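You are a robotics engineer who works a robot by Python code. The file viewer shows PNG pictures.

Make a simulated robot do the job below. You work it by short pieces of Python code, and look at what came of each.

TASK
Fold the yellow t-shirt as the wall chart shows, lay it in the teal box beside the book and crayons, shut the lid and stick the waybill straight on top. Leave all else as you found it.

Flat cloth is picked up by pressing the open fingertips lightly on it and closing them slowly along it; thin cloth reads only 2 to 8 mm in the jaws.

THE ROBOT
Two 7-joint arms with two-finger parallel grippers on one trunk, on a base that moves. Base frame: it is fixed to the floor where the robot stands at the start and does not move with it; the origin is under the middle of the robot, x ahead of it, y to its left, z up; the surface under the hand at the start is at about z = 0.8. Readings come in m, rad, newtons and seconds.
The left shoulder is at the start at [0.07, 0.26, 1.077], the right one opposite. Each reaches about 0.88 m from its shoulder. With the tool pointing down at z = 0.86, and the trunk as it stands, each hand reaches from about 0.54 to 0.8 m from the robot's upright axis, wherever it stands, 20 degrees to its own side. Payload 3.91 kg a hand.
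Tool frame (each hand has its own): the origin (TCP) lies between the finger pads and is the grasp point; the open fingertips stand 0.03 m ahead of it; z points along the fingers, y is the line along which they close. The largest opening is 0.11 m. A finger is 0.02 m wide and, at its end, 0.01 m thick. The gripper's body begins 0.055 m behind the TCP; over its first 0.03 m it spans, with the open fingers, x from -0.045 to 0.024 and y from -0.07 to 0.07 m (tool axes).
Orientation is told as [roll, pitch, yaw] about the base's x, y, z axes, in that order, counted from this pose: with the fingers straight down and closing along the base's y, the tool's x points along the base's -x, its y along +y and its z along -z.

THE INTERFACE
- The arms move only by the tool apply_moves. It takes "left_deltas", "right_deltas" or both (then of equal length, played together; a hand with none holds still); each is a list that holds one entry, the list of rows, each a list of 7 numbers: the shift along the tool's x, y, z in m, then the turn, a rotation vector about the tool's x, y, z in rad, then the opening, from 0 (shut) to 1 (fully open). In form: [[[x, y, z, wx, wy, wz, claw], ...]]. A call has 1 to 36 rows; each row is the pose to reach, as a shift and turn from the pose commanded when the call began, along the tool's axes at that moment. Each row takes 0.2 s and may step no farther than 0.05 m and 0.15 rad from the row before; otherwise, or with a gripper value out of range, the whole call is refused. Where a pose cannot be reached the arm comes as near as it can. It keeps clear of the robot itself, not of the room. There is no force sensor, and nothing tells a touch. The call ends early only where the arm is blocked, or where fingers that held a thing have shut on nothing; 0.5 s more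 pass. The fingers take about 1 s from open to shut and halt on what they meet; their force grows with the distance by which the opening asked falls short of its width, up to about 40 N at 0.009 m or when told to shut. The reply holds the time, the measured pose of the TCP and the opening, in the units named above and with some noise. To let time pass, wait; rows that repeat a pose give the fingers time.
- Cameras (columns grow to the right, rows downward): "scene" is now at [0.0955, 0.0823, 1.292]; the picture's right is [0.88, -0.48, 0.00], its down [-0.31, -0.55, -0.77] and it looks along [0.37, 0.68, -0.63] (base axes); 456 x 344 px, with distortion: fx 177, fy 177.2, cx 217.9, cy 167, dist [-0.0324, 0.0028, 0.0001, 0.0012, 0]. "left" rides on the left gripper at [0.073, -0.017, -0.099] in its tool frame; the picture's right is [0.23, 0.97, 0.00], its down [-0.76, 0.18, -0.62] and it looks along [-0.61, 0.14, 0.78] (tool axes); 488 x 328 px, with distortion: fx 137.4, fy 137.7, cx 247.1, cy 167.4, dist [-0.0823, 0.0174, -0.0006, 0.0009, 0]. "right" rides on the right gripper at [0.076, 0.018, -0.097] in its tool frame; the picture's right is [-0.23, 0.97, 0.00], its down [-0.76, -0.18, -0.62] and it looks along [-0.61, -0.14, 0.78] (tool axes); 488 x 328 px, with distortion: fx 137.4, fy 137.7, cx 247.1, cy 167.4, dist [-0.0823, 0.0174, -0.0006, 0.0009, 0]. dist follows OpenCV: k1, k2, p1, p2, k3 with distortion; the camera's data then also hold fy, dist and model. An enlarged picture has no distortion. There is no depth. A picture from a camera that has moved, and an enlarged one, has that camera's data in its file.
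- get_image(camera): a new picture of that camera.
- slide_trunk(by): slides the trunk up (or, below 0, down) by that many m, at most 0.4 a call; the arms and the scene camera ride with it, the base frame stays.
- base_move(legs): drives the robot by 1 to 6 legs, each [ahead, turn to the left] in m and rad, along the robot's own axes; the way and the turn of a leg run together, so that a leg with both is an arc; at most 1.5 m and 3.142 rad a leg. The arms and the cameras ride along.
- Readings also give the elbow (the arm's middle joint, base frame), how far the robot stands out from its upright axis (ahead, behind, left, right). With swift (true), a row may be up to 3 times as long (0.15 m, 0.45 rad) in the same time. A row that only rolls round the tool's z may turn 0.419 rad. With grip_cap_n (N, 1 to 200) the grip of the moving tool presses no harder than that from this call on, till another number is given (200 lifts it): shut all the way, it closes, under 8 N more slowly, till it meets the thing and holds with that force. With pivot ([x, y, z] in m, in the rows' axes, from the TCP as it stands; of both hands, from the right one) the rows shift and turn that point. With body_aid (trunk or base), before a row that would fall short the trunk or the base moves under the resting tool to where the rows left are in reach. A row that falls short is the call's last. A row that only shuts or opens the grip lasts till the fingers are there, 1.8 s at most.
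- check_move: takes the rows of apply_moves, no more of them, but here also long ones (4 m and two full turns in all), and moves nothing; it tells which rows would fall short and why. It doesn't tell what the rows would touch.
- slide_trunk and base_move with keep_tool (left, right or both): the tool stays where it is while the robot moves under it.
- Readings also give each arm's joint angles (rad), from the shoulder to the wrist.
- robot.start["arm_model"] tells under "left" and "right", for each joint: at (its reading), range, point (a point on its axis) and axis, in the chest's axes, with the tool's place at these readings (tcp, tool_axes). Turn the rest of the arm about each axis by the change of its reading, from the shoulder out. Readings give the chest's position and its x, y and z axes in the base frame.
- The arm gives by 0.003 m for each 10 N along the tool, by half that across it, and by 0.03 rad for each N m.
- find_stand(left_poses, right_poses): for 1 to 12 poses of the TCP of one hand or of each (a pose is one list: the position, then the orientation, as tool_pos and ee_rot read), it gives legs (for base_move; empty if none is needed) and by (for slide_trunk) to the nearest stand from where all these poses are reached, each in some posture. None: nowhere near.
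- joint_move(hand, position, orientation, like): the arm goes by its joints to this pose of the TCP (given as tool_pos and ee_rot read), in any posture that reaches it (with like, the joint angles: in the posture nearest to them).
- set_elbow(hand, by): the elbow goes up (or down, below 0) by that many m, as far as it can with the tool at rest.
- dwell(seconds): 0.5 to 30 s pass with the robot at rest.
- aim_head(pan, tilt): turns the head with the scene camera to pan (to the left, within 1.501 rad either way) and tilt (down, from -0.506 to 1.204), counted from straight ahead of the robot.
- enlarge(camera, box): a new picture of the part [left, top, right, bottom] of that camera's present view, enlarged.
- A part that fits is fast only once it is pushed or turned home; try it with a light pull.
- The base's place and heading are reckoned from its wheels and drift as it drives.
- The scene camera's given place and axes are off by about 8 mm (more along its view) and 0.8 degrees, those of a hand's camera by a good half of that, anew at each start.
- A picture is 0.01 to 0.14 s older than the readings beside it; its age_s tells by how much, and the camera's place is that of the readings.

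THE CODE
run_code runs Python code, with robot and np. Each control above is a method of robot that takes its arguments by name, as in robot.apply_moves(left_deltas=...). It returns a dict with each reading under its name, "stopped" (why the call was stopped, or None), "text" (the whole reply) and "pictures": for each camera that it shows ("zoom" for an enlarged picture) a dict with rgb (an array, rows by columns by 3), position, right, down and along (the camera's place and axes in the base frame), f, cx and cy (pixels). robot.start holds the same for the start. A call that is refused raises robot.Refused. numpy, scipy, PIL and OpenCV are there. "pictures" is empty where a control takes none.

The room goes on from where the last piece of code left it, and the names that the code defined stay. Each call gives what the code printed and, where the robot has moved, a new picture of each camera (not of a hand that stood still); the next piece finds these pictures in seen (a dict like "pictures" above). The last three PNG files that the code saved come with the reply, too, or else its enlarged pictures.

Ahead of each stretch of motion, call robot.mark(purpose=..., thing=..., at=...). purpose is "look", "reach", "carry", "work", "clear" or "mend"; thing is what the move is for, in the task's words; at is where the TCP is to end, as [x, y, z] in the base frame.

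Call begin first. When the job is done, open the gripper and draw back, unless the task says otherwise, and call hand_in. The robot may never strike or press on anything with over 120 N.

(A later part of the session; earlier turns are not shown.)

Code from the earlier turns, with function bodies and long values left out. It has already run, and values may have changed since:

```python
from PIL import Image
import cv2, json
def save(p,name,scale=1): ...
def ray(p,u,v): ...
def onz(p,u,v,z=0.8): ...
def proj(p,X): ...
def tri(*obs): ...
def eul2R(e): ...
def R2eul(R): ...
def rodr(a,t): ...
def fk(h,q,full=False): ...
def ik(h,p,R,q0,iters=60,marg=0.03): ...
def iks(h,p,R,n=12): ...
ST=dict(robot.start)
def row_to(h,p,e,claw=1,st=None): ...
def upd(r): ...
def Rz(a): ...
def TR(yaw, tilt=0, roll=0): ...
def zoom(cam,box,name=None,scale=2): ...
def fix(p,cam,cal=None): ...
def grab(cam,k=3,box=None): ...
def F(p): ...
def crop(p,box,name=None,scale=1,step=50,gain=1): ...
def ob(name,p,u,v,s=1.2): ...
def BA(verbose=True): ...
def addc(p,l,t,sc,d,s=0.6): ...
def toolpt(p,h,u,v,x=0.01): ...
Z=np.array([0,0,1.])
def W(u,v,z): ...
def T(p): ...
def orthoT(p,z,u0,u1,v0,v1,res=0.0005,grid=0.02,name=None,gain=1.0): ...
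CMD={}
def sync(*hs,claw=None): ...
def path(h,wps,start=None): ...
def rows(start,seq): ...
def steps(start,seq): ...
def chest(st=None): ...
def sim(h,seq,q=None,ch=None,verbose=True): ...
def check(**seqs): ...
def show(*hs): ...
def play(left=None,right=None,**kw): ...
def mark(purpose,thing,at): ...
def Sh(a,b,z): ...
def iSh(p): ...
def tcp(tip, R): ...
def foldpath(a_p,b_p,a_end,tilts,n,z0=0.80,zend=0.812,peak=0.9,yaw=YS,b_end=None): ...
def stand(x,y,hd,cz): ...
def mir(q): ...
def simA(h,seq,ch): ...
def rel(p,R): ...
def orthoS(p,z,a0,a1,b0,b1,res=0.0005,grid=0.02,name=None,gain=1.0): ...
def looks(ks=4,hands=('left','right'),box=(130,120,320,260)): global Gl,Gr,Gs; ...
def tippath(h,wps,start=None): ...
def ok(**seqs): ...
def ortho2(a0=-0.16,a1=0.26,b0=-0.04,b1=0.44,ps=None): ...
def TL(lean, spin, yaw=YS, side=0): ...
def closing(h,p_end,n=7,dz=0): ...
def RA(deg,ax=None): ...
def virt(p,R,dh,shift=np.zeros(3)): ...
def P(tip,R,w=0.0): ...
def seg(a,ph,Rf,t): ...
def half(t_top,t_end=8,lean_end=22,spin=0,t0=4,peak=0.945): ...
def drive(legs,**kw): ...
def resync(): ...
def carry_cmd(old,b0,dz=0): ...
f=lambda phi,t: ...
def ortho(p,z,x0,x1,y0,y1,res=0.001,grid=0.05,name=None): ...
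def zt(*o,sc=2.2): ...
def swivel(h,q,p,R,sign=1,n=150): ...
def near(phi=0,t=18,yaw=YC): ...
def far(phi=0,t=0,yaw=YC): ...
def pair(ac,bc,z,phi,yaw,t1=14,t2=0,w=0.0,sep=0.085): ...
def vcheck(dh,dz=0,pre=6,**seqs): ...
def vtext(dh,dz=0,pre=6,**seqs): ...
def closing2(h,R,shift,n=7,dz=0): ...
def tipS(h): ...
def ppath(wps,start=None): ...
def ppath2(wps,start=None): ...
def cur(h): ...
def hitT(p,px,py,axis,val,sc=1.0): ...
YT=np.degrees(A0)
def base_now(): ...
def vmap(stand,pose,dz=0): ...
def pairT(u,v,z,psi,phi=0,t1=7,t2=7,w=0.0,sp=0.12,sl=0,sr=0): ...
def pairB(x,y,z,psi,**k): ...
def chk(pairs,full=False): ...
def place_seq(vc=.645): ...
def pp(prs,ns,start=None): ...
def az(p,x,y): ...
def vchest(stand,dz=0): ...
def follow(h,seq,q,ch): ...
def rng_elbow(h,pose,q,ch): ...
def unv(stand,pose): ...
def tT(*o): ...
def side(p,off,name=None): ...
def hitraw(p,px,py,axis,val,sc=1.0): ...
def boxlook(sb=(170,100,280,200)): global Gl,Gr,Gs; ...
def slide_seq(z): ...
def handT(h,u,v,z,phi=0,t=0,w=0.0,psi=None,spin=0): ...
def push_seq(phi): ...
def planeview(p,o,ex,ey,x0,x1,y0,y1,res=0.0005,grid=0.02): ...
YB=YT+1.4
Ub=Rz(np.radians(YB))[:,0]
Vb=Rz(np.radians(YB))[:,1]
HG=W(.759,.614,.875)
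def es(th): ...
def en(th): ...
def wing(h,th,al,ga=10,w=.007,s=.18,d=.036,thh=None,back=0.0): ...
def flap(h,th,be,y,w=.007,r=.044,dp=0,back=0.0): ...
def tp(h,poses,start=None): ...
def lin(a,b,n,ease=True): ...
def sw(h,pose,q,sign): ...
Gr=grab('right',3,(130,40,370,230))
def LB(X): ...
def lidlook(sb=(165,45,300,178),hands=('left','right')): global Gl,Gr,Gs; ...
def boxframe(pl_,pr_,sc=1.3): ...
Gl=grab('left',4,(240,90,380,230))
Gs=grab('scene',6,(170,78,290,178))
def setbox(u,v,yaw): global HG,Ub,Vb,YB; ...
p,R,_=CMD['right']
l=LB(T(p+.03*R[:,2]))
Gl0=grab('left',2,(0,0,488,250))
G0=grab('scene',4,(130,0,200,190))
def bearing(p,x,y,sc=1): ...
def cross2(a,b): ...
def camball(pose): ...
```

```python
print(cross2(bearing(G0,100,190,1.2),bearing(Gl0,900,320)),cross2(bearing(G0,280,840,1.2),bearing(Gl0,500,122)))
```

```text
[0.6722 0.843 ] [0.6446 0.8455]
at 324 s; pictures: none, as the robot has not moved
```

```python
Image.fromarray(np.hstack([orthoT(p,1.15,.60,.80,.76,.96,res=0.0004,grid=0.02) for p in(G0,Gl0)])).save('z1.png')
print(T(F(Gl0)['position']),T(F(G0)['position']))
```

```text
[0.5182 0.8672 1.0867] [0.0958 0.6309 1.5101]
at 324 s; pictures: z1.png
```

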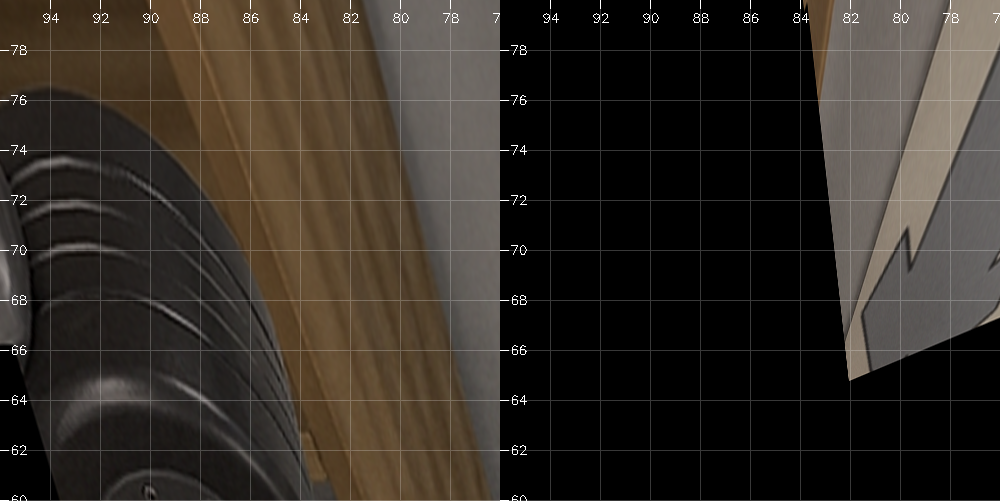

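```python
EL=wing('left',72.5,0,5,.028,thh=60,back=.05)
L1=tippath('left',[handT('left',.615,.782,1.065,-33,7,.03)+(3,),EL+(4,),wing('left',72.5,0,5,.02,thh=60,s=.178)+(5,)])
print([camball(x).tolist() for x in L1[2::3]],steps(CMD['left'],L1))
def foldseq(n=17):
    L=[];R_=[]
    for k in range(1,n+1):
        t=k/n;e=t*t*(3-2*t)*.5+.5*t;a=101*e;f=min(1,a/35)
        L.append(wing('left',72,a,5+17*e,.006+.008*max(0,1-a/20),thh=60+12*f,s=.178))
        R_.append(wing('right',72,a,10+12*e,.006,thh=67+5*f,s=.177,d=.034+.002*e))
    return tp('left',L),tp('right',R_)
L4,R4=foldseq()
print(steps(L1[-1],L4),steps(CMD['right'],R4))
L5=tp('left',[wing('left',t,a,g,.006,s=.178) for t,a,g in lin((72,101,22),(33,94,20),10)]);R5=tp('right',[wing('right',t,a,g,.006,s=.178) for t,a,g in lin((72,101,22),(33,94,20),10)])
print(ok(left=L1[1::2]+L4+L5,right=cur('right')*6+R4+R5))
```

```text
[[0.524, 0.882, 1.165], [0.581, 0.886, 1.195], [0.61, 0.886, 1.19], [0.621, 0.881, 1.153]] (np.float64(0.02753490674495684), 0.022499988804805773)
(np.float64(0.00563830160785349), 0.13134610026947366) (np.float64(0.0056610979057991175), 0.13043640653583527)
True
at 324 s; pictures: scene
```

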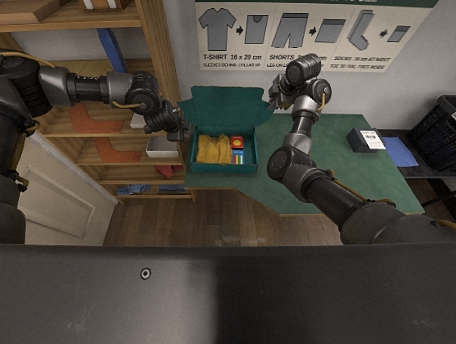

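```python
EL=wing('left',72.5,0,11,.028,thh=60,back=.05,d=.038)
L1=tippath('left',[handT('left',.615,.786,1.065,-33,10,.03)+(3,),EL+(4,),wing('left',72.5,0,11,.02,thh=60,s=.178,d=.038)+(5,)])
print([camball(x).tolist() for x in L1[2::3]])
if ok(left=L1):
    mark('reach','lid',L1[-1][0])
    play(left=L1);print(T(ST['left_elbow']));lidlook()
```

```text
[[0.526, 0.893, 1.161], [0.587, 0.906, 1.185], [0.616, 0.905, 1.18], [0.626, 0.897, 1.143]]
left uvz [0.6893 0.7898 1.0704] err [ 0.1 -0.4  0.1] rot [ 30.4  -9.4 -78.3] open 0.0194 q [1.682, 0.384, -1.874, 1.342, -0.867, -0.134, 0.867]
t 326.9 chest [-0.218, 0.5855, 1.3172] base [-0.2173, 0.5845, 0.35]
[0.4017 1.0086 1.348 ]
at 327 s; pictures: scene, left, z1.png, z2.png
```

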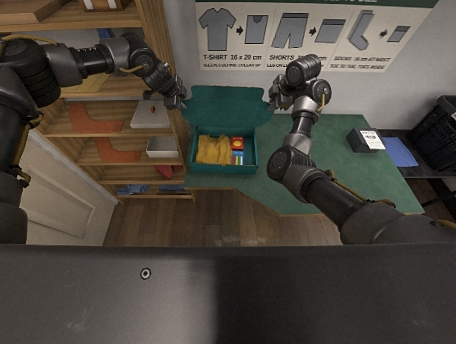

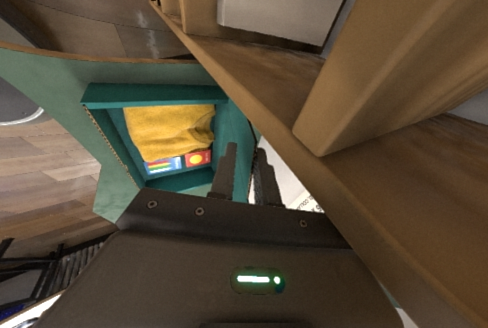

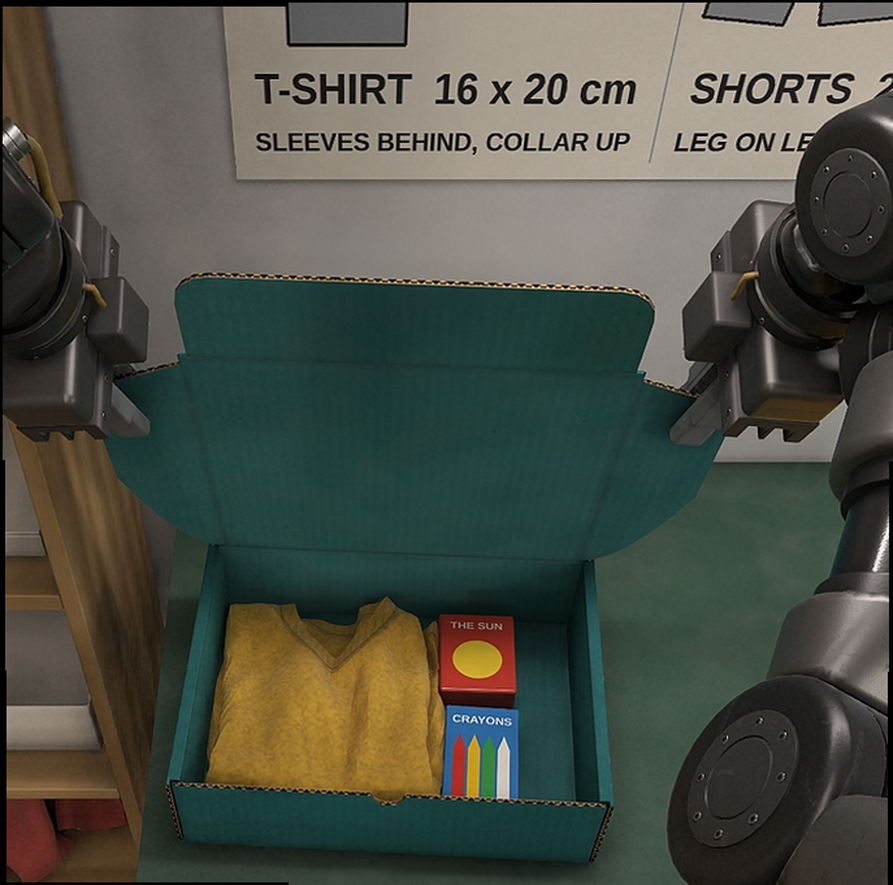

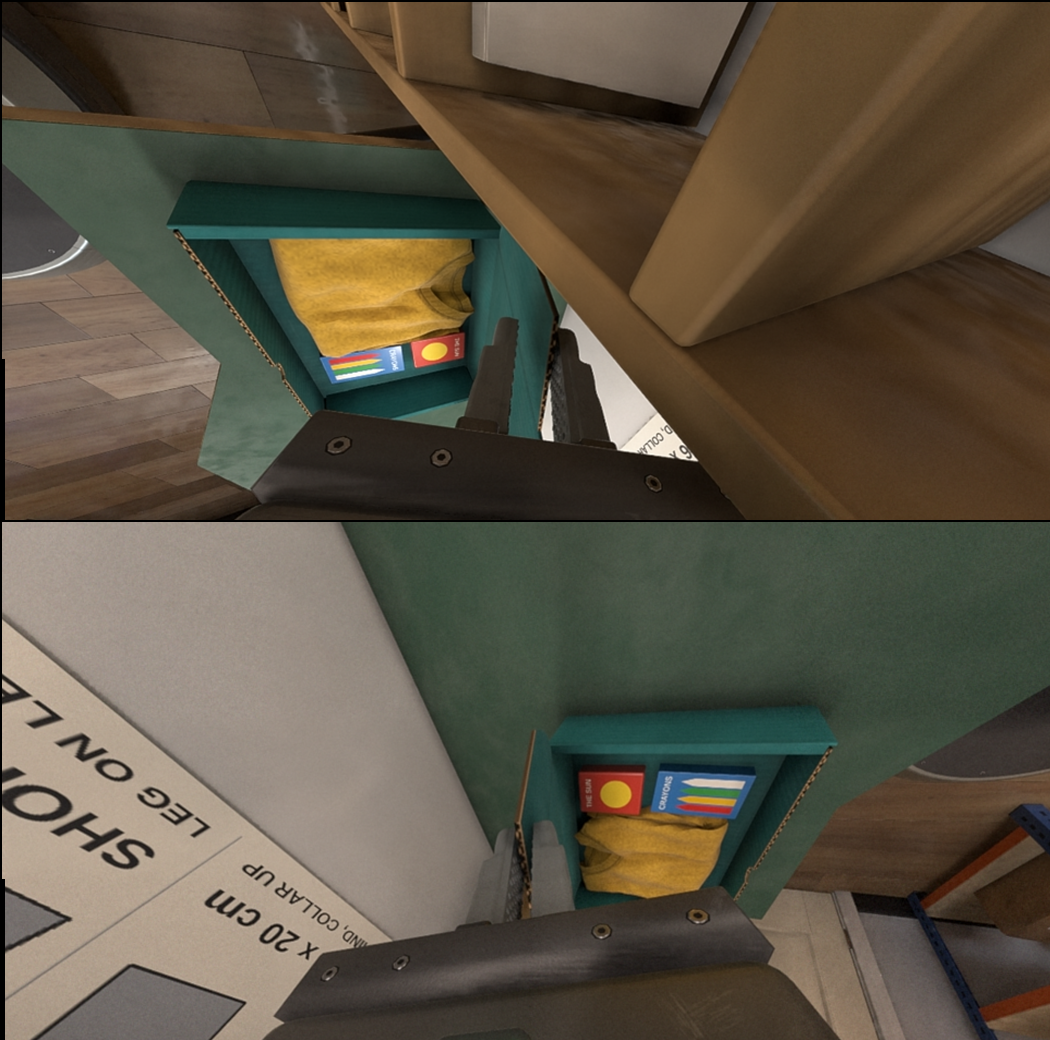

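```python
def rebox(pl_,pr_,sc=1.3):
    a,b,yaw,c=boxframe(pl_,pr_,sc);y=np.radians(yaw)
    setbox(c[0]+.2275*np.cos(y),c[1]+.2275*np.sin(y),yaw);print('box',a,b,'yaw',round(yaw,2),'hinge',T(HG).round(4))
def tipLB(h):
    p,R,_=CMD[h];l=LB(T(p+.03*R[:,2]));return l,np.degrees(np.arctan2(l[2],-l[0])).round(1),np.hypot(l[0],l[2]).round(4)
rebox((169,783),(611,804))
for nm,px in(('lidL',(179,355)),('lidR',(645,373))):
    o,d=ray(F(Gs),(px[0]+.5)/1.3-.5,(px[1]+.5)/1.3-.5);sg=1 if nm=='lidL' else -1
    ts=np.linspace(.5,1,5001);P_=o+ts[:,None]*d-HG;k=np.argmin(abs(np.hypot(P_@Ub,P_[:,2])-.2215)[:int(np.argmin(np.hypot(P_@Ub,P_[:,2])))]);x=P_[k]
    print(nm,'theta',np.degrees(np.arctan2(x[2],-x@Ub)).round(1),'y',(x@Vb).round(4))
print(tipLB('left'),tipLB('right'))
```

```text
box [0.528 0.764 0.875] [0.516 0.47  0.875] yaw -2.34 hinge [0.7493 0.6077 0.875 ]
lidL theta 72.9 y 0.1357
lidR theta 72.6 y -0.1377
(array([-0.0526,  0.1744,  0.1698]), np.float64(72.8), np.float64(0.1778)) (array([-0.0466, -0.1699,  0.1669]), np.float64(74.4), np.float64(0.1733))
at 327 s; pictures: none, as the robot has not moved
```

```python
def foldseq(n=16):
    L=[];R_=[]
    for k in range(1,n+1):
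        t=k/n;e=t*t*(3-2*t)*.5+.5*t;a=101*e;f=min(1,a/35);th=74-2*e
        L.append(wing('left',th,a,11+11*e,.006+.008*max(0,1-a/20),thh=62+(th-62)*f,s=.177,d=.038-.002*e))
        R_.append(wing('right',th,a,10+12*e,.006,thh=67+(th-67)*f,s=.174+.003*e,d=.034+.002*e))
    return tp('left',L),tp('right',R_)
L4,R4=foldseq();print(steps(CMD['left'],L4),steps(CMD['right'],R4))
if ok(left=L4,right=R4):
    mark('work','lid',L4[-1][0])
    play(left=L4,right=R4);lidlook()
```

```text
(np.float64(0.006648685150012467), 0.1383636447124813) (np.float64(0.006392801074505794), 0.13853859918075428)
STOPPED stopped in row 7 (right hand): the held thing left the tool; the commanded pose is now the measured one
time_s: 329.8
left_tool_pos: [0.3856, 0.9545, 1.0655]
left_ee_rot: [0.267, -0.401, -0.749]
left_opening: 0.007
left_joint angles: [1.628, 0.384, -1.73, 1.335, -1.021, -0.133, 1.47]
left_elbow: [0.061, 1.084, 1.33]
right_tool_pos: [0.4847, 0.6285, 1.0635]
right_ee_rot: [-0.255, -0.419, 1.3]
right_opening: 0.0064
right_joint angles: [0.737, -0.211, 0.255, 1.571, -0.353, -1.85, -0.705]
right_elbow: [0.168, 0.525, 1.059]
left joints allow a turn about the tool's z of: [4.887, -1.745]
right joints allow a turn about the tool's z of: [0.0, -2.443]
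trunk travel left (down, up): [-0.824, 0.116]
robot x, y, heading: [-0.2173, 0.5845, 0.35]
stands out: [0.73, 0.28, 0.45, 0.33]
chest position: [-0.2179, 0.5848, 1.3141]
chest axes: [[0.94, 0.3412, 0.0], [-0.3412, 0.94, 0.0004], [0.0002, -0.0004, 1.0]]
head pan, tilt: [0.0, 1.002]
stopped in row 7 (right hand): the held thing left the tool; the commanded pose is now the measured one
left uvz [0.6699 0.7817 1.0655] err [0. 0. 0.] rot [ 15.3 -23.  -42.9] open 0.007 q [1.628, 0.384, -1.73, 1.335, -1.021, -0.133, 1.47]
right uvz [0.6598 0.4411 1.0635] err [0. 0. 0.] rot [-14.6 -24.   74.5] open 0.0064 q [0.737, -0.211, 0.255, 1.571, -0.353, -1.85, -0.705]
t 329.8 chest [-0.2179, 0.5848, 1.3141] base [-0.2173, 0.5845, 0.35]
at 330 s; pictures: scene, right, left, z1.png, z2.png
```

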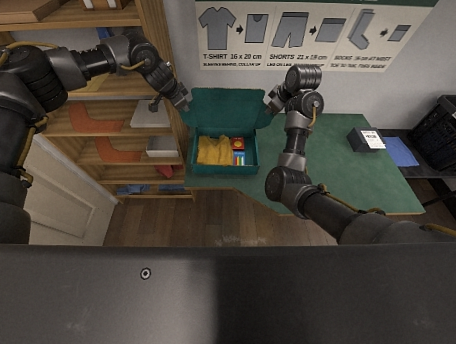

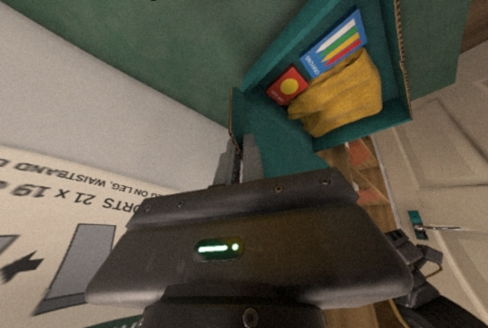

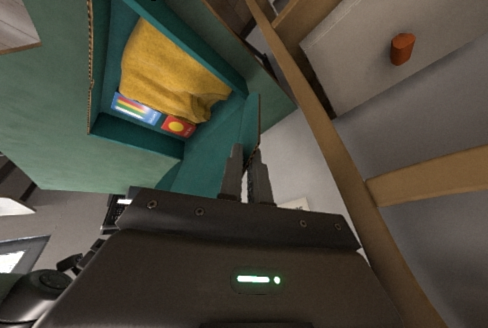

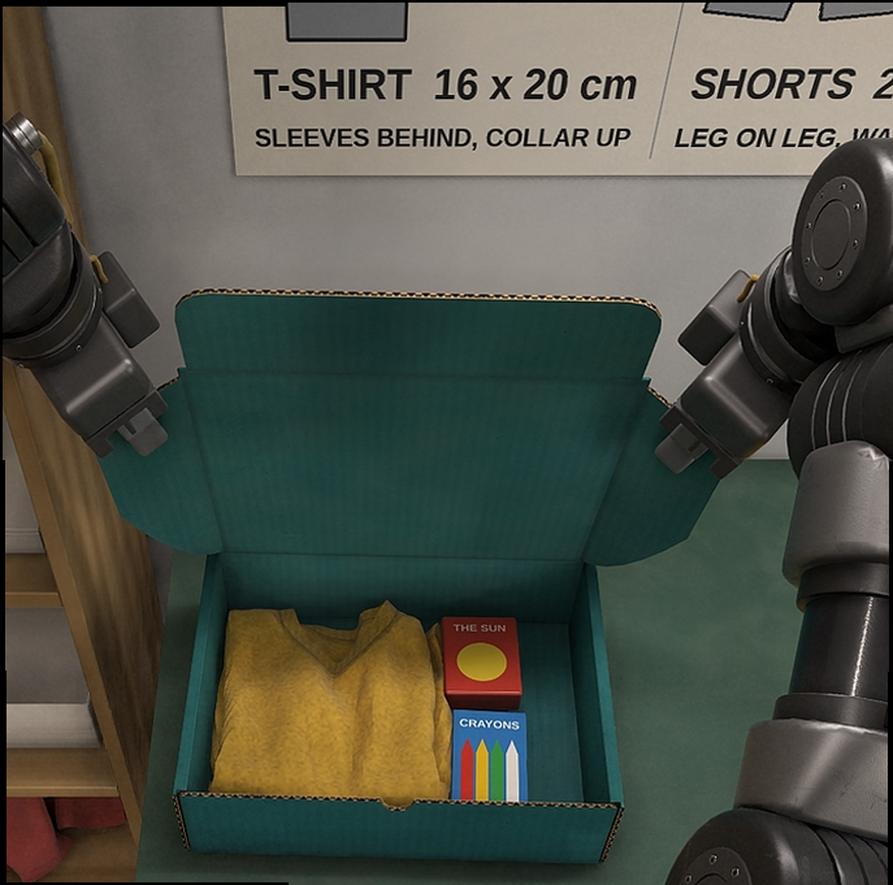

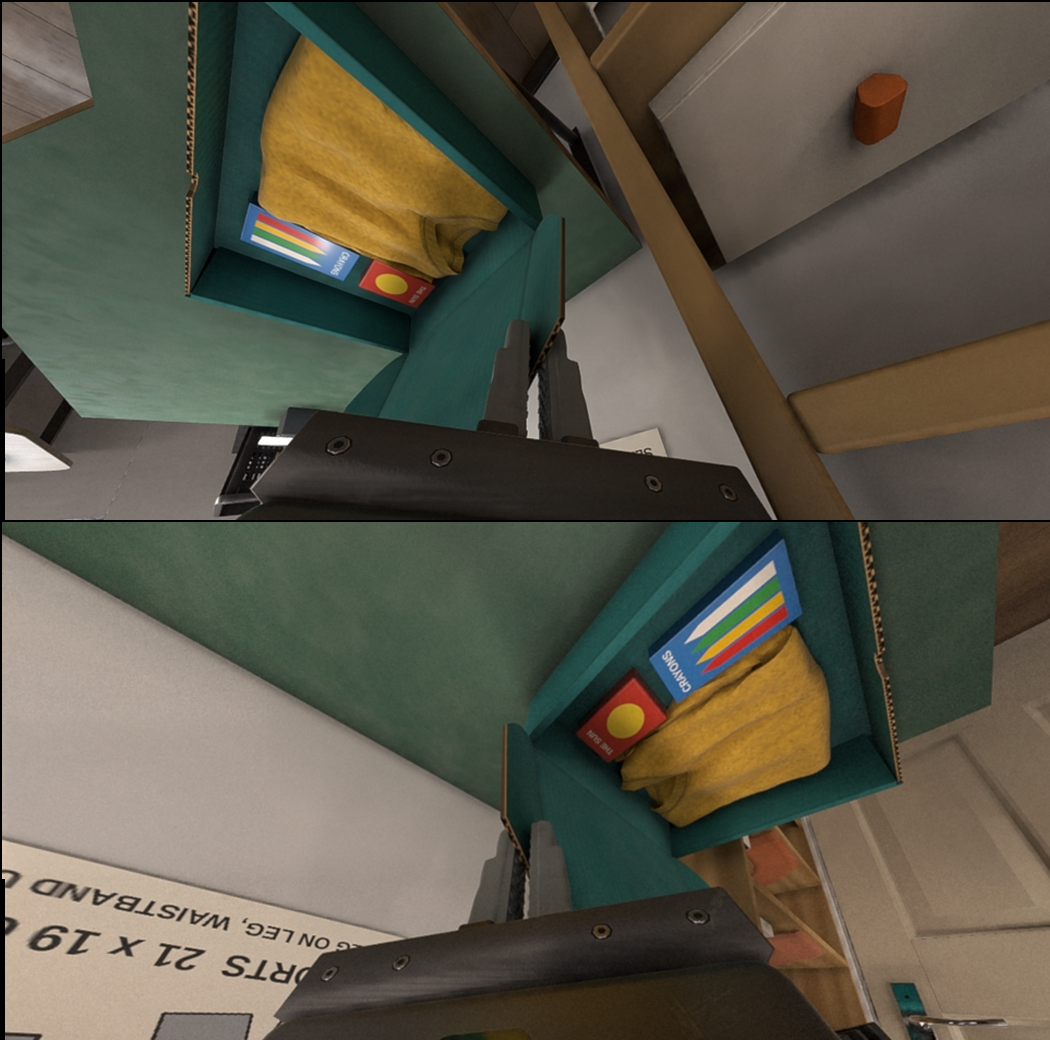

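```python
rebox((174,793),(623,806))
print(tipLB('left'),tipLB('right'),[CMD[h][2]*.11 for h in CMD])
def foldseq2(a0=38,n=10):
    L=[];R_=[]
    for k in range(1,n+1):
        t=k/n;e=t*t*(3-2*t)*.4+.6*t;a=a0+(101-a0)*e;th=74.5-2.5*e;g=15+7*e
        L.append(wing('left',th,a,g,.006,s=.176,d=.037-.001*e))
        R_.append(wing('right',th,a,g,.006,s=.175+.001*e,d=.035+.001*e))
    return tp('left',L),tp('right',R_)
L4,R4=foldseq2();print(steps(CMD['left'],L4),steps(CMD['right'],R4))
print([np.round((T(s[0][0])-T(CMD[h][0]))*1000,1) for h,s in(('left',L4),('right',R4))])
print(ok(left=L4,right=R4))
```

```text
box [0.518 0.759 0.875] [0.513 0.463 0.875] yaw -0.97 hinge [0.743  0.6072 0.875 ]
(array([-0.0636,  0.1673,  0.1639]), np.float64(68.8), np.float64(0.1758)) (array([-0.0675, -0.1617,  0.162 ]), np.float64(67.4), np.float64(0.1755)) [0.006, 0.006]
(np.float64(0.009428890689808794), 0.14422043078903085) (np.float64(0.006477406082353698), 0.13252388657448533)
[array([-8.7, -3.4, -1.4]), array([-2.9, -0.8,  0. ])]
True
at 330 s; pictures: scene
```

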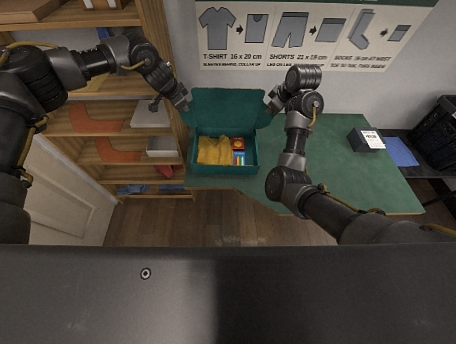

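```python
def foldseq2(a0=36,n=10):
    L=[];R_=[]
    for k in range(1,n+1):
        t=k/n;e=t*t*(3-2*t)*.3+.7*t;a=a0+(101-a0)*e;g=15+7*e
        L.append(wing('left',75.3-.6*e,a,g,.006,s=.175,d=.037-.001*e))
        R_.append(wing('right',74.2+.5*e,a,g,.006,s=.175,d=.034+.002*e))
    return tp('left',L),tp('right',R_)
L4,R4=foldseq2();print(steps(CMD['left'],L4),steps(CMD['right'],R4))
if ok(left=L4,right=R4):
    mark('work','lid',L4[-1][0])
    play(left=L4,right=R4);lidlook()
```

```text
(np.float64(0.006085658172118347), 0.1306597079910784) (np.float64(0.005769176766197365), 0.1304390531117938)
left uvz [0.6478 0.7379 1.0587] err [0.9 1.6 0.3] rot [ -4.1 -37.   31.2] open 0.0059 q [1.506, 0.223, -1.566, 1.44, -1.339, -0.681, 2.878]
right uvz [0.6429 0.481  1.0583] err [ 0.3 -0.4 -0.1] rot [  3.5 -37.    4.7] open 0.0059 q [0.723, 0.138, -0.649, 1.688, 0.475, -1.747, 0.382]
t 333.2 chest [-0.2179, 0.5854, 1.3159] base [-0.2173, 0.5845, 0.35]
at 333 s; pictures: scene, right, left, z1.png, z2.png
```

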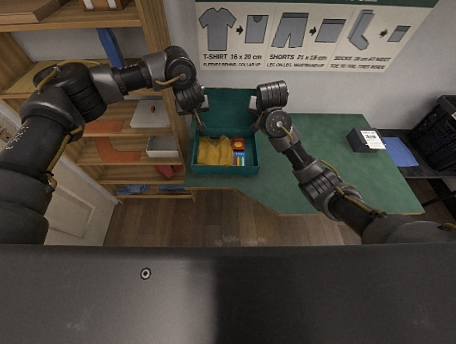

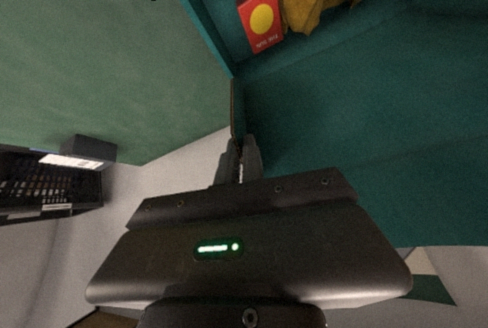

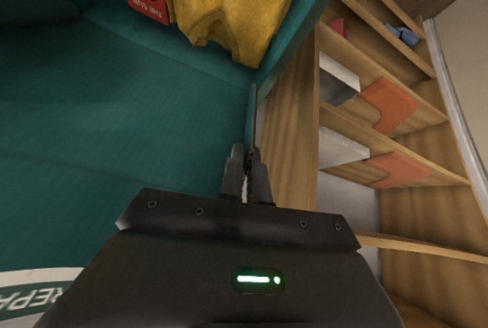

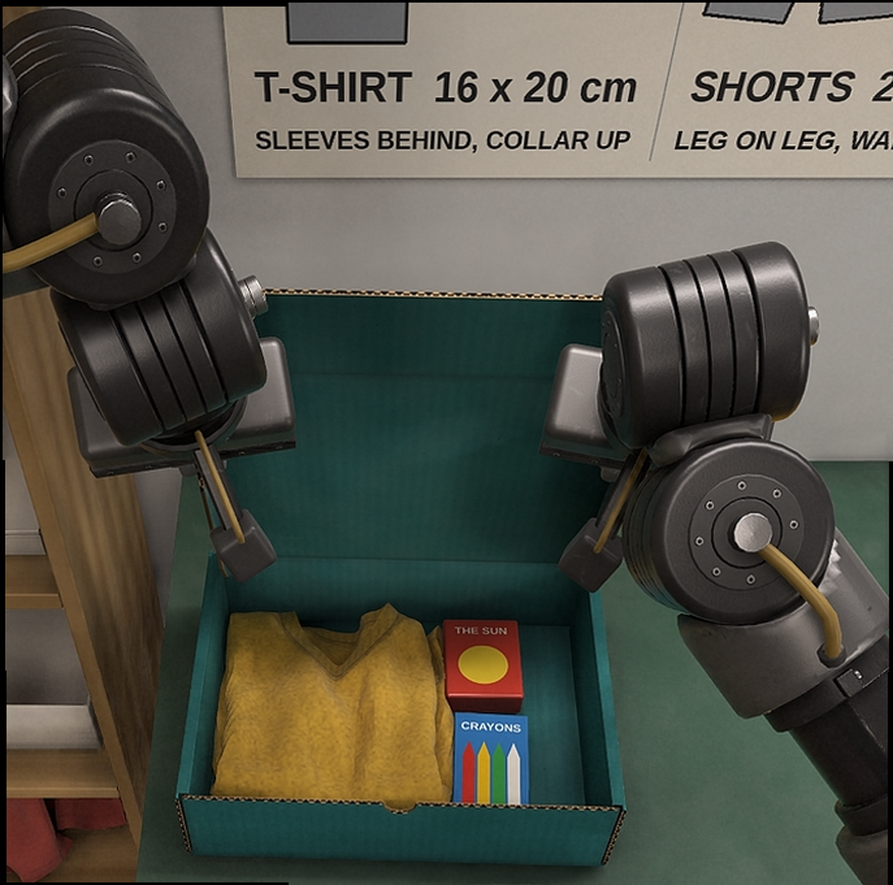

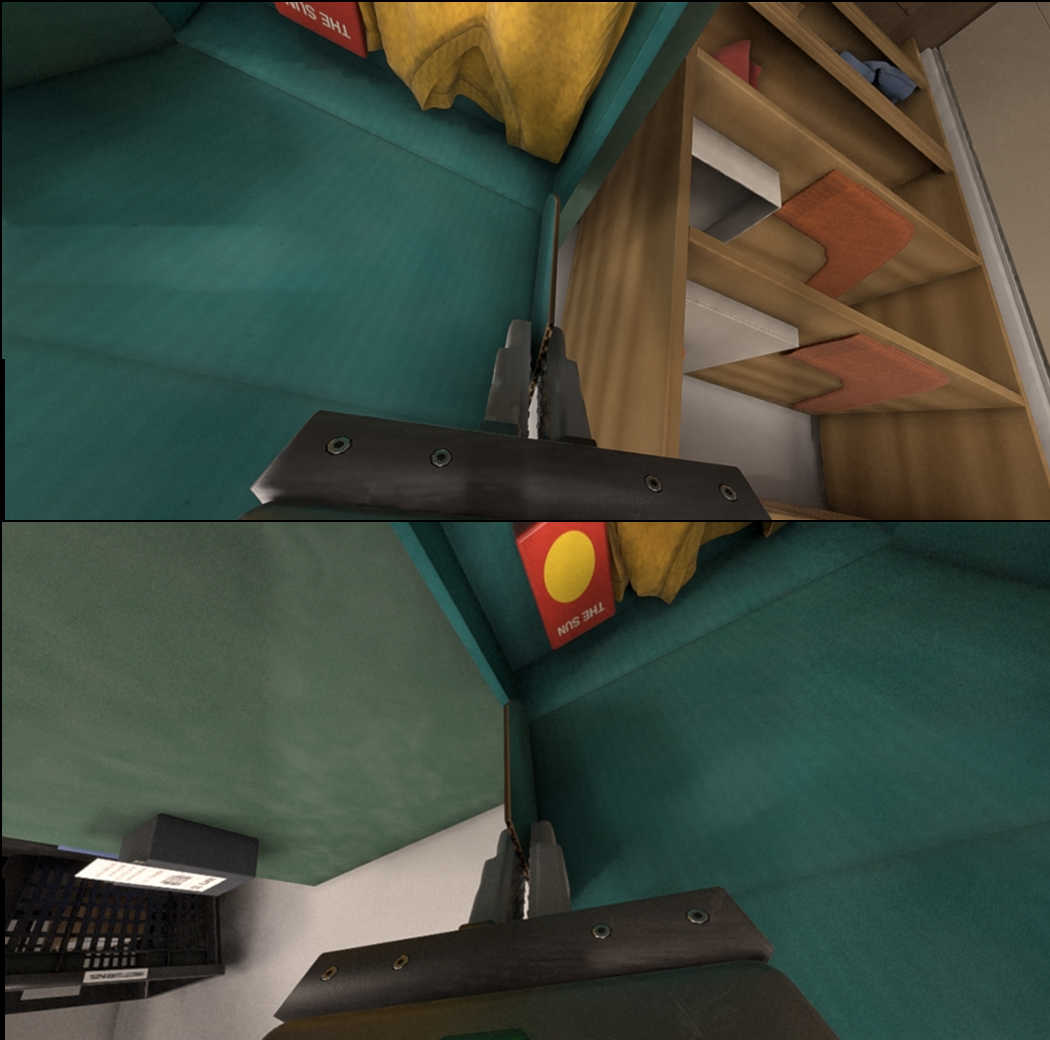

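```python
rebox((176,795),(626,809))
def wingang(p,px,sg,th,s=.19):
    best=[]
    for t in np.arange(th-4,th+4.1,.25):
        for a in np.arange(70,115,.25):
            X=HG+s*es(t)+sg*.1365*Vb+.064*(sg*np.cos(np.radians(a))*Vb+np.sin(np.radians(a))*en(t))
            best.append((np.linalg.norm(proj(F(p),X[None])[0]-px),t,a))
    return np.round(min(best),2)
print('left',wingang(Gl,(553,327),1,75),wingang(Gl,(556,197),1,75,.097))
print('right',wingang(Gr,(508,823-520),-1,75),wingang(Gr,(507,704-520),-1,75,.097))
zl=zoom('left',(225,55,305,165));zr=zoom('right',(195,50,275,160))
Image.fromarray(np.hstack([cv2.resize(z['rgb'],None,fx=2,fy=2) for z in(zl,zr)])).save('z3.png')
```

```text
box [0.518 0.758 0.875] [0.511 0.461 0.875] yaw -1.35 hinge [0.7419 0.6041 0.875 ]
left [ 0.36 74.25 96.5 ] [  0.33  72.25 100.75]
right [  0.26  73.5  101.75] [  0.04  72.25 104.  ]
at 333 s; pictures: z3.png
```

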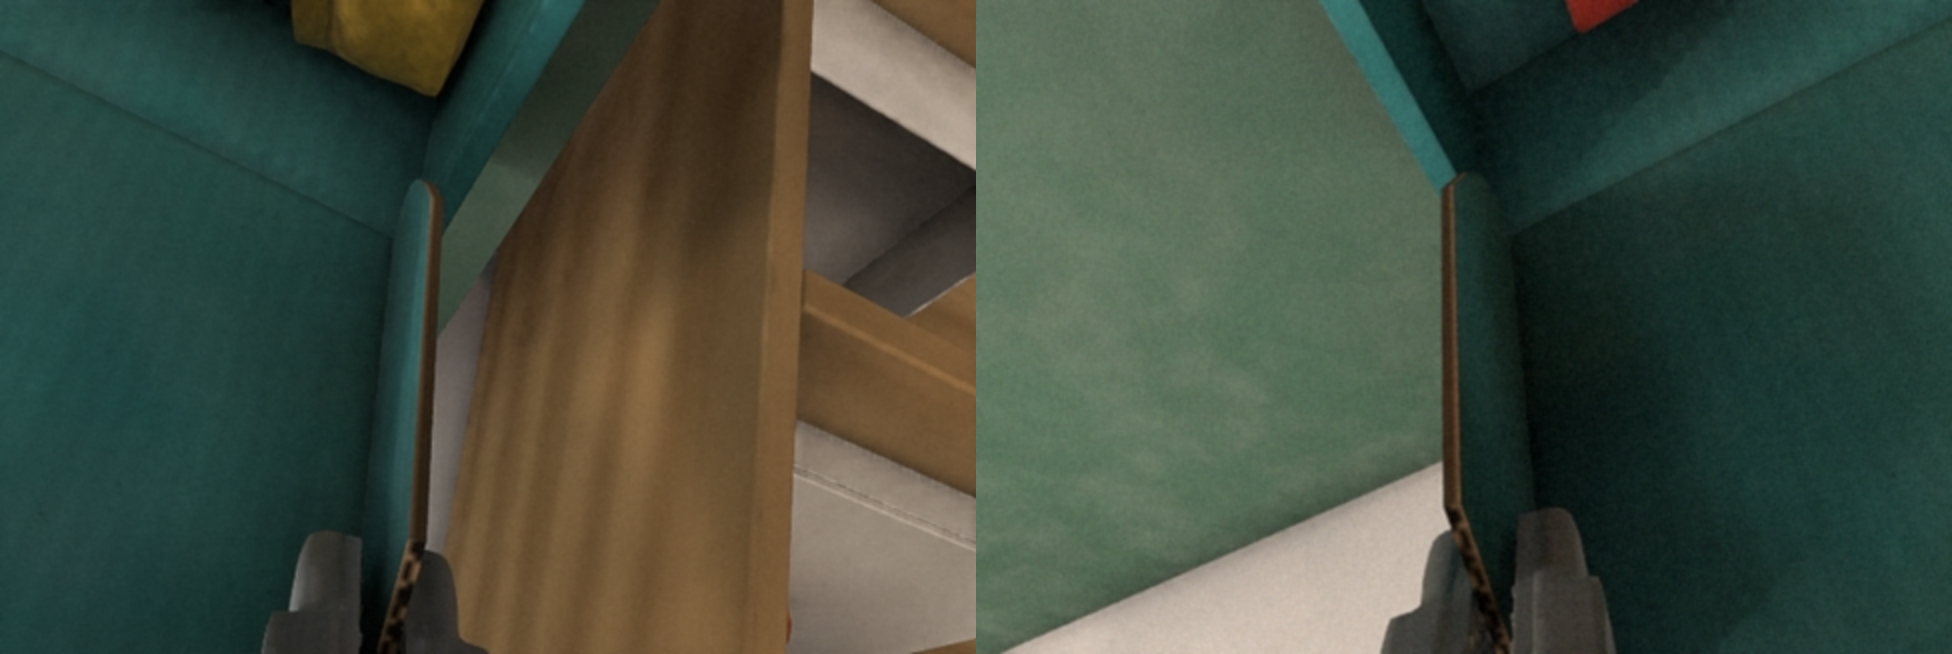

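```python
setbox(.7425,.6063,-1.15)
sq=lin((74.7,101,22),(32,97,20),11)
L5=tp('left',[wing('left',t,a,g,.006,s=.175) for t,a,g in sq]);R5=tp('right',[wing('right',t,a,g,.006,s=.175) for t,a,g in sq])
print(steps(CMD['left'],L5),steps(CMD['right'],R5),[np.round((T(s[0][0])-T(CMD[h][0]))*1000,1) for h,s in(('left',L5),('right',R5))],camball(L5[-1]))
if ok(left=L5,right=R5):
    mark('work','lid',L5[-1][0])
    play(left=L5,right=R5);lidlook((165,75,300,200));print(T(ST['left_elbow']),T(ST['right_elbow']))
```

```text
(np.float64(0.018238110265159778), 0.0842465585807761) (np.float64(0.01823811026515974), 0.08424655858077612) [array([-6.9, -0.2, -3.8]), array([-7.7, -0.6, -3.8])] [0.42  0.709 0.887]
STOPPED stopped in row 8 (right hand): the held thing left the tool; the commanded pose is now the measured one
time_s: 335.6
left_tool_pos: [0.2995, 0.8792, 0.9768]
left_ee_rot: [-0.292, -1.176, 0.668]
left_opening: 0.0055
left_joint angles: [1.368, 0.269, -2.049, 1.845, -0.749, -1.518, 2.901]
left_elbow: [0.074, 1.046, 1.225]
right_tool_pos: [0.3759, 0.6324, 0.9767]
right_ee_rot: [0.281, -1.176, -0.049]
right_opening: 0.0055
right_joint angles: [1.487, 0.307, -2.513, 1.946, 0.503, -1.583, 2.101]
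right_elbow: [0.31, 0.397, 1.258]
left joints allow a turn about the tool's z of: [6.283, -1.92]
right joints allow a turn about the tool's z of: [1.047, -6.283]
trunk travel left (down, up): [-0.824, 0.116]
robot x, y, heading: [-0.2173, 0.5845, 0.35]
stands out: [0.62, 0.28, 0.4, 0.43]
chest position: [-0.2178, 0.5845, 1.3136]
chest axes: [[0.9402, 0.3406, 0.0], [-0.3406, 0.9402, 0.0007], [0.0003, -0.0006, 1.0]]
head pan, tilt: [0.0, 1.002]
stopped in row 8 (right hand): the held thing left the tool; the commanded pose is now the measured one
left uvz [0.5643 0.7377 0.9768] err [0. 0. 0.] rot [-16.7 -67.4  38.3] open 0.0055 q [1.368, 0.269, -2.049, 1.845, -0.749, -1.518, 2.901]
right uvz [0.558  0.4795 0.9767] err [0. 0. 0.] rot [ 16.1 -67.4  -2.8] open 0.0055 q [1.487, 0.307, -2.513, 1.946, 0.503, -1.583, 2.101]
t 335.6 chest [-0.2178, 0.5845, 1.3136] base [-0.2173, 0.5845, 0.35]
[0.4038 0.9678 1.225 ] [0.4204 0.2774 1.258 ]
at 336 s; pictures: scene, right, left, z1.png, z2.png
```

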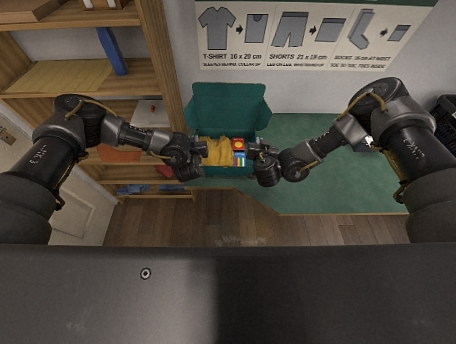

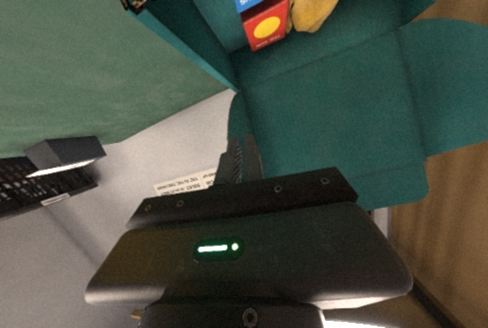

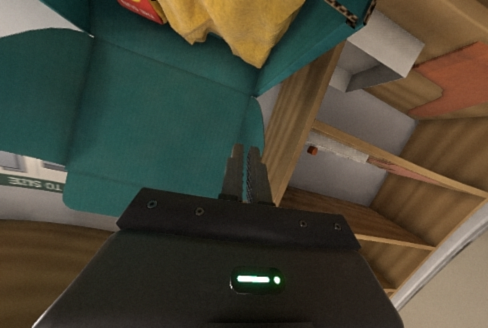

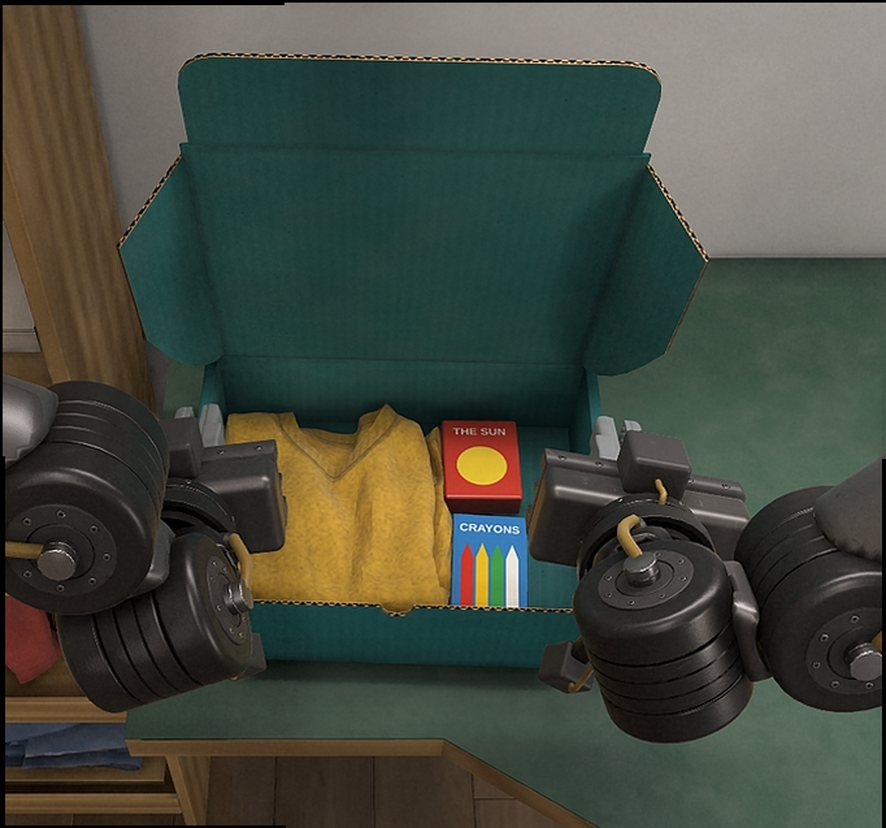

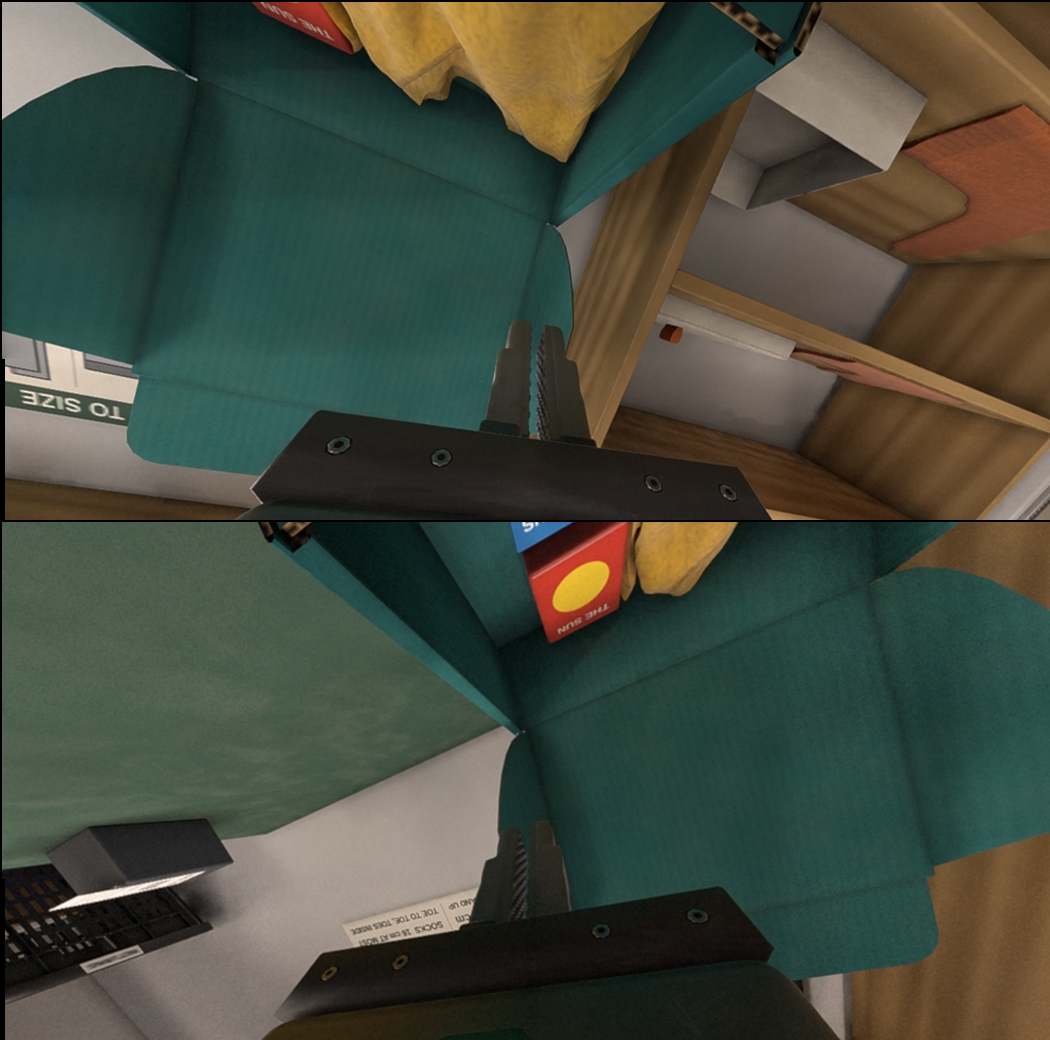

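```python
from scipy.optimize import least_squares
def boxpt(x,nm):
    u,v,yaw,th,aL,aR,be=x;Rr=Rz(np.radians(YT+yaw));ub,vb=Rr[:,0],Rr[:,1];H=W(u,v,.875)
    E=lambda t:-np.cos(np.radians(t))*ub+np.sin(np.radians(t))*Z;N=E(th-90)
    sg=1 if nm[-1]=='L' else -1;a=np.radians(aL if sg>0 else aR);ew=sg*np.cos(a)*vb+np.sin(a)*N;k=nm[:-1]
    return {'lid':H+.221*E(th)+sg*.138*vb,'root':H+.2135*E(th)+sg*.1365*vb+.002*ew,'corn':H+.191*E(th)+sg*.1365*vb+.0645*ew,
            'kink':H+.097*E(th)+sg*.1365*vb+.0645*ew,'hinge':H+sg*.138*vb,'front':H-.2275*ub+sg*.147*vb,'notch':H-.2275*ub-.010*Z,
            'flap':H+.221*E(th)+.066*E(th-be)+sg*.112*vb}[k]
def boxfit(obs,x0,free=(0,1,2,3,4,5),verbose=True):
    x0=np.array(x0,float);free=list(free);Fs={id(p):F(p) for p,*_ in obs}
    def res(y):
        x=x0.copy();x[free]=y;out=[]
        for p,nm,px,py,sc in obs:
            X=boxpt(x,nm);q=Fs[id(p)];d=(X-q['position'])@np.array(q['along'])
            e=(proj(q,X[None])[0]-[(px+.5)/sc-.5,(py+.5)/sc-.5])*d/q['f']*1000
            out+=list(e*(0.6 if p['cam']=='scene' else 1))
        return np.array(out)
    r=least_squares(res,x0[free],x_scale=np.array([.01,.01,1,1,3,3,3])[free]);x=x0.copy();x[free]=r.x
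    if verbose: print('fit',x.round(4),'res mm',r.fun.round(1))
    return x
obs=[(Gs,'cornL',119,247,1.3),(Gs,'cornR',708,259,1.3),(Gs,'rootL',181,156,1.3),(Gs,'rootR',649,164,1.3),(Gs,'lidL',181,144,1.3),(Gs,'lidR',651,154,1.3),(Gs,'notchL',397,614,1.3),
     (Gs,'kinkL',147,337,1.3),(Gs,'kinkR',665,354,1.3),
     (Gr,'rootL',934,866-520,1),(Gr,'lidL',934,878-520,1),(Gr,'hingeL',872,582-520,1),(Gr,'hingeR',523,733-520,1),
     (Gl,'rootR',133,364,1),(Gl,'lidR',132,374,1),(Gl,'hingeR',197,78,1),(Gl,'hingeL',548,225,1)]
XB=boxfit(obs,[.7425,.606,-1.2,80,60,60,0])
```

```text
fit [ 0.74    0.6051 -1.0255 77.141  56.2952 54.6523  0.    ] res mm [ 0.1 -0.  -1.7 -0.4 -0.7 -1.7 -1.2 -1.4 -1.5 -1.5 -0.7 -1.9 -0.5 -1.7
  0.1 -0.3 -0.4 -2.9  0.8 -0.2  1.  -2.3  0.6  0.1  1.2 -0.6 -1.6 -2.8
 -1.  -3.3 -1.3 -0.7 -1.1 -3.1]
at 336 s; pictures: none, as the robot has not moved
```

```python
HZ=.873
def setbox(u,v,yaw):
    global HG,Ub,Vb,YB
    YB=YT+yaw;Ub=Rz(np.radians(YB))[:,0];Vb=Rz(np.radians(YB))[:,1];HG=W(u,v,HZ)
setbox(XB[0]+.001,XB[1],XB[2]);TH=77.0
S_={}
for h,a in(('left',56.5),('right',55)):
    mid=wing(h,60,75,22,.018,s=.215,d=.05)
    S_[h]=tippath(h,[mid+(6,),wing(h,TH,a,22,.026,s=.176,back=.05)+(6,),wing(h,TH,a,22,.018,s=.176)+(5,)])
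    print(h,steps(CMD[h],S_[h]),[LB(T(p+.03*R[:,2])).round(3).tolist() for p,R,_ in S_[h][3:12:2]],camball(S_[h][-1]))
if ok(**S_):
    mark('mend','lid',S_['left'][-1][0])
    play(**S_);lidlook();print(T(ST['left_elbow']),T(ST['right_elbow']))
```

```text
left (np.float64(0.017388699688564806), 0.09549603544513574) [[-0.15, 0.144, 0.142], [-0.149, 0.149, 0.162], [-0.137, 0.156, 0.182], [-0.114, 0.163, 0.199], [-0.094, 0.167, 0.206]] [0.534 0.822 1.109]
right (np.float64(0.0176370301251182), 0.09952981825315592) [[-0.151, -0.143, 0.142], [-0.149, -0.149, 0.162], [-0.137, -0.157, 0.182], [-0.113, -0.165, 0.199], [-0.094, -0.168, 0.207]] [0.551 0.359 1.115]
right hand would fall short: row 9, 10, 11, 12, 13, 14 (row 9: the arm would meet the robot's body; short by 0.012 m and 0.07 rad; another posture of the arm reaches the last pose; with body_aid the robot looks for a place from which the rows are in reach)
at 336 s; pictures: scene
```

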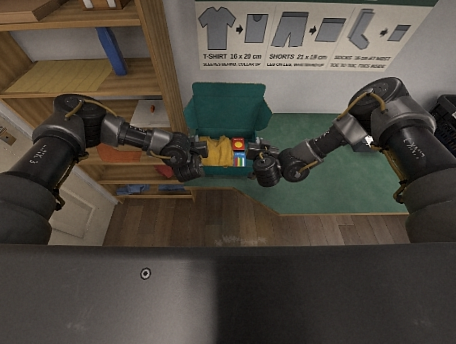

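```python
c,Rc=chest();q=np.array(ST['right_joint angles'])
for sg in (1,-1):
    tr=sw('right',CMD['right'],q,sg);print(sg,len(tr));
    for x in tr[::max(1,len(tr)//5)]: print('   ',x[0].round(2),T(c+Rc@x[1]).round(2))
def rpath(mids,g=22):
    return tippath('right',mids+[wing('right',TH,55,g,.026,s=.176,back=.05)+(6,),wing('right',TH,55,g,.018,s=.176)+(5,)])
for m in [(60,75,22),(48,55,22),(50,45,30),(60,55,35),(55,35,30),(65,90,22),(66,100,22)]:
    for g in (22,32):
        s=rpath([wing('right',m[0],m[1],m[2],.018,s=.215,d=.05)+(7,)],g)
        t=robot.check_move(right_deltas=[rows(CMD['right'],s)])['text'];print(m,g,t[:110])
```

```text
1 3
    [ 1.49  0.31 -2.51  1.95  0.5  -1.58  2.1 ] [0.42 0.28 1.26]
    [ 1.49  0.3  -2.53  1.94  0.54 -1.58  2.08] [0.42 0.28 1.26]
    [ 1.49  0.3  -2.54  1.94  0.57 -1.58  2.06] [0.42 0.28 1.26]
-1 38
    [ 1.49  0.31 -2.51  1.95  0.5  -1.58  2.1 ] [0.42 0.28 1.26]
    [ 1.47  0.35 -2.4   1.95  0.22 -1.58  2.27] [0.42 0.26 1.25]
    [ 1.44  0.38 -2.29  1.95 -0.06 -1.58  2.44] [0.41 0.25 1.25]
    [ 1.4   0.4  -2.17  1.95 -0.34 -1.58  2.61] [0.41 0.25 1.23]
    [ 1.34  0.41 -2.05  1.94 -0.62 -1.59  2.77] [0.4  0.25 1.22]
    [ 1.29  0.41 -1.93  1.92 -0.89 -1.6   2.94] [0.4  0.25 1.2 ]
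(60, 75, 22) 22 right hand would fall short: row 10, 11, 12, 13, 14, 15 (row 10: the arm would meet the robot's body; short by
(60, 75, 22) 32 every row is in reach
(48, 55, 22) 22 right hand would fall short: row 4, 5, 6, 7, 8, 9, 10, 11, 12, 13 (row 4: joint 3, 7 at its end (1 is at the s
(48, 55, 22) 32 right hand would fall short: row 5, 6, 7, 8, 9, 10, 11, 12, 13, 14, 15, 16, 17 (row 5: joint 3, 7 at its end (
(50, 45, 30) 22 right hand would fall short: row 2, 3, 4, 5, 6, 7, 8, 9, 10, 11, 12, 13, 14 (row 2: joint 3, 7 at its end (1 i
(50, 45, 30) 32 right hand would fall short: row 2, 3, 4, 5, 6, 7, 8, 9, 10, 11, 12, 13, 14, 15, 16, 17, 18 (row 2: joint 3, 7
(60, 55, 35) 22 right hand would fall short: row 3, 4, 5, 6, 7, 8, 9, 10, 11 (row 3: joint 3, 7 at its end (1 is at the should
(60, 55, 35) 32 right hand would fall short: row 3, 4, 5, 6, 7, 8, 9, 10, 11, 12 (row 3: joint 3, 7 at its end (1 is at the sh
(55, 35, 30) 22 right hand would fall short: row 2, 3, 4, 5, 6, 7, 8, 9, 10, 11, 12 (row 2: joint 3, 7 at its end (1 is at the
(55, 35, 30) 32 right hand would fall short: row 2, 3, 4, 5, 6, 7, 8, 9, 10, 11, 12, 13, 14 (row 2: joint 3, 7 at its end (1 i
(65, 90, 22) 22 right hand would fall short: row 10, 11, 12, 13, 14, 15, 16, 17, 18 (row 10: the arm would meet the robot's bo
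(65, 90, 22) 32 every row is in reach
(66, 100, 22) 22 right hand would fall short: row 10, 11, 12, 13, 14, 15, 16, 17, 18 (row 10: the arm would meet the robot's bo
(66, 100, 22) 32 every row is in reach
at 336 s; pictures: scene
```

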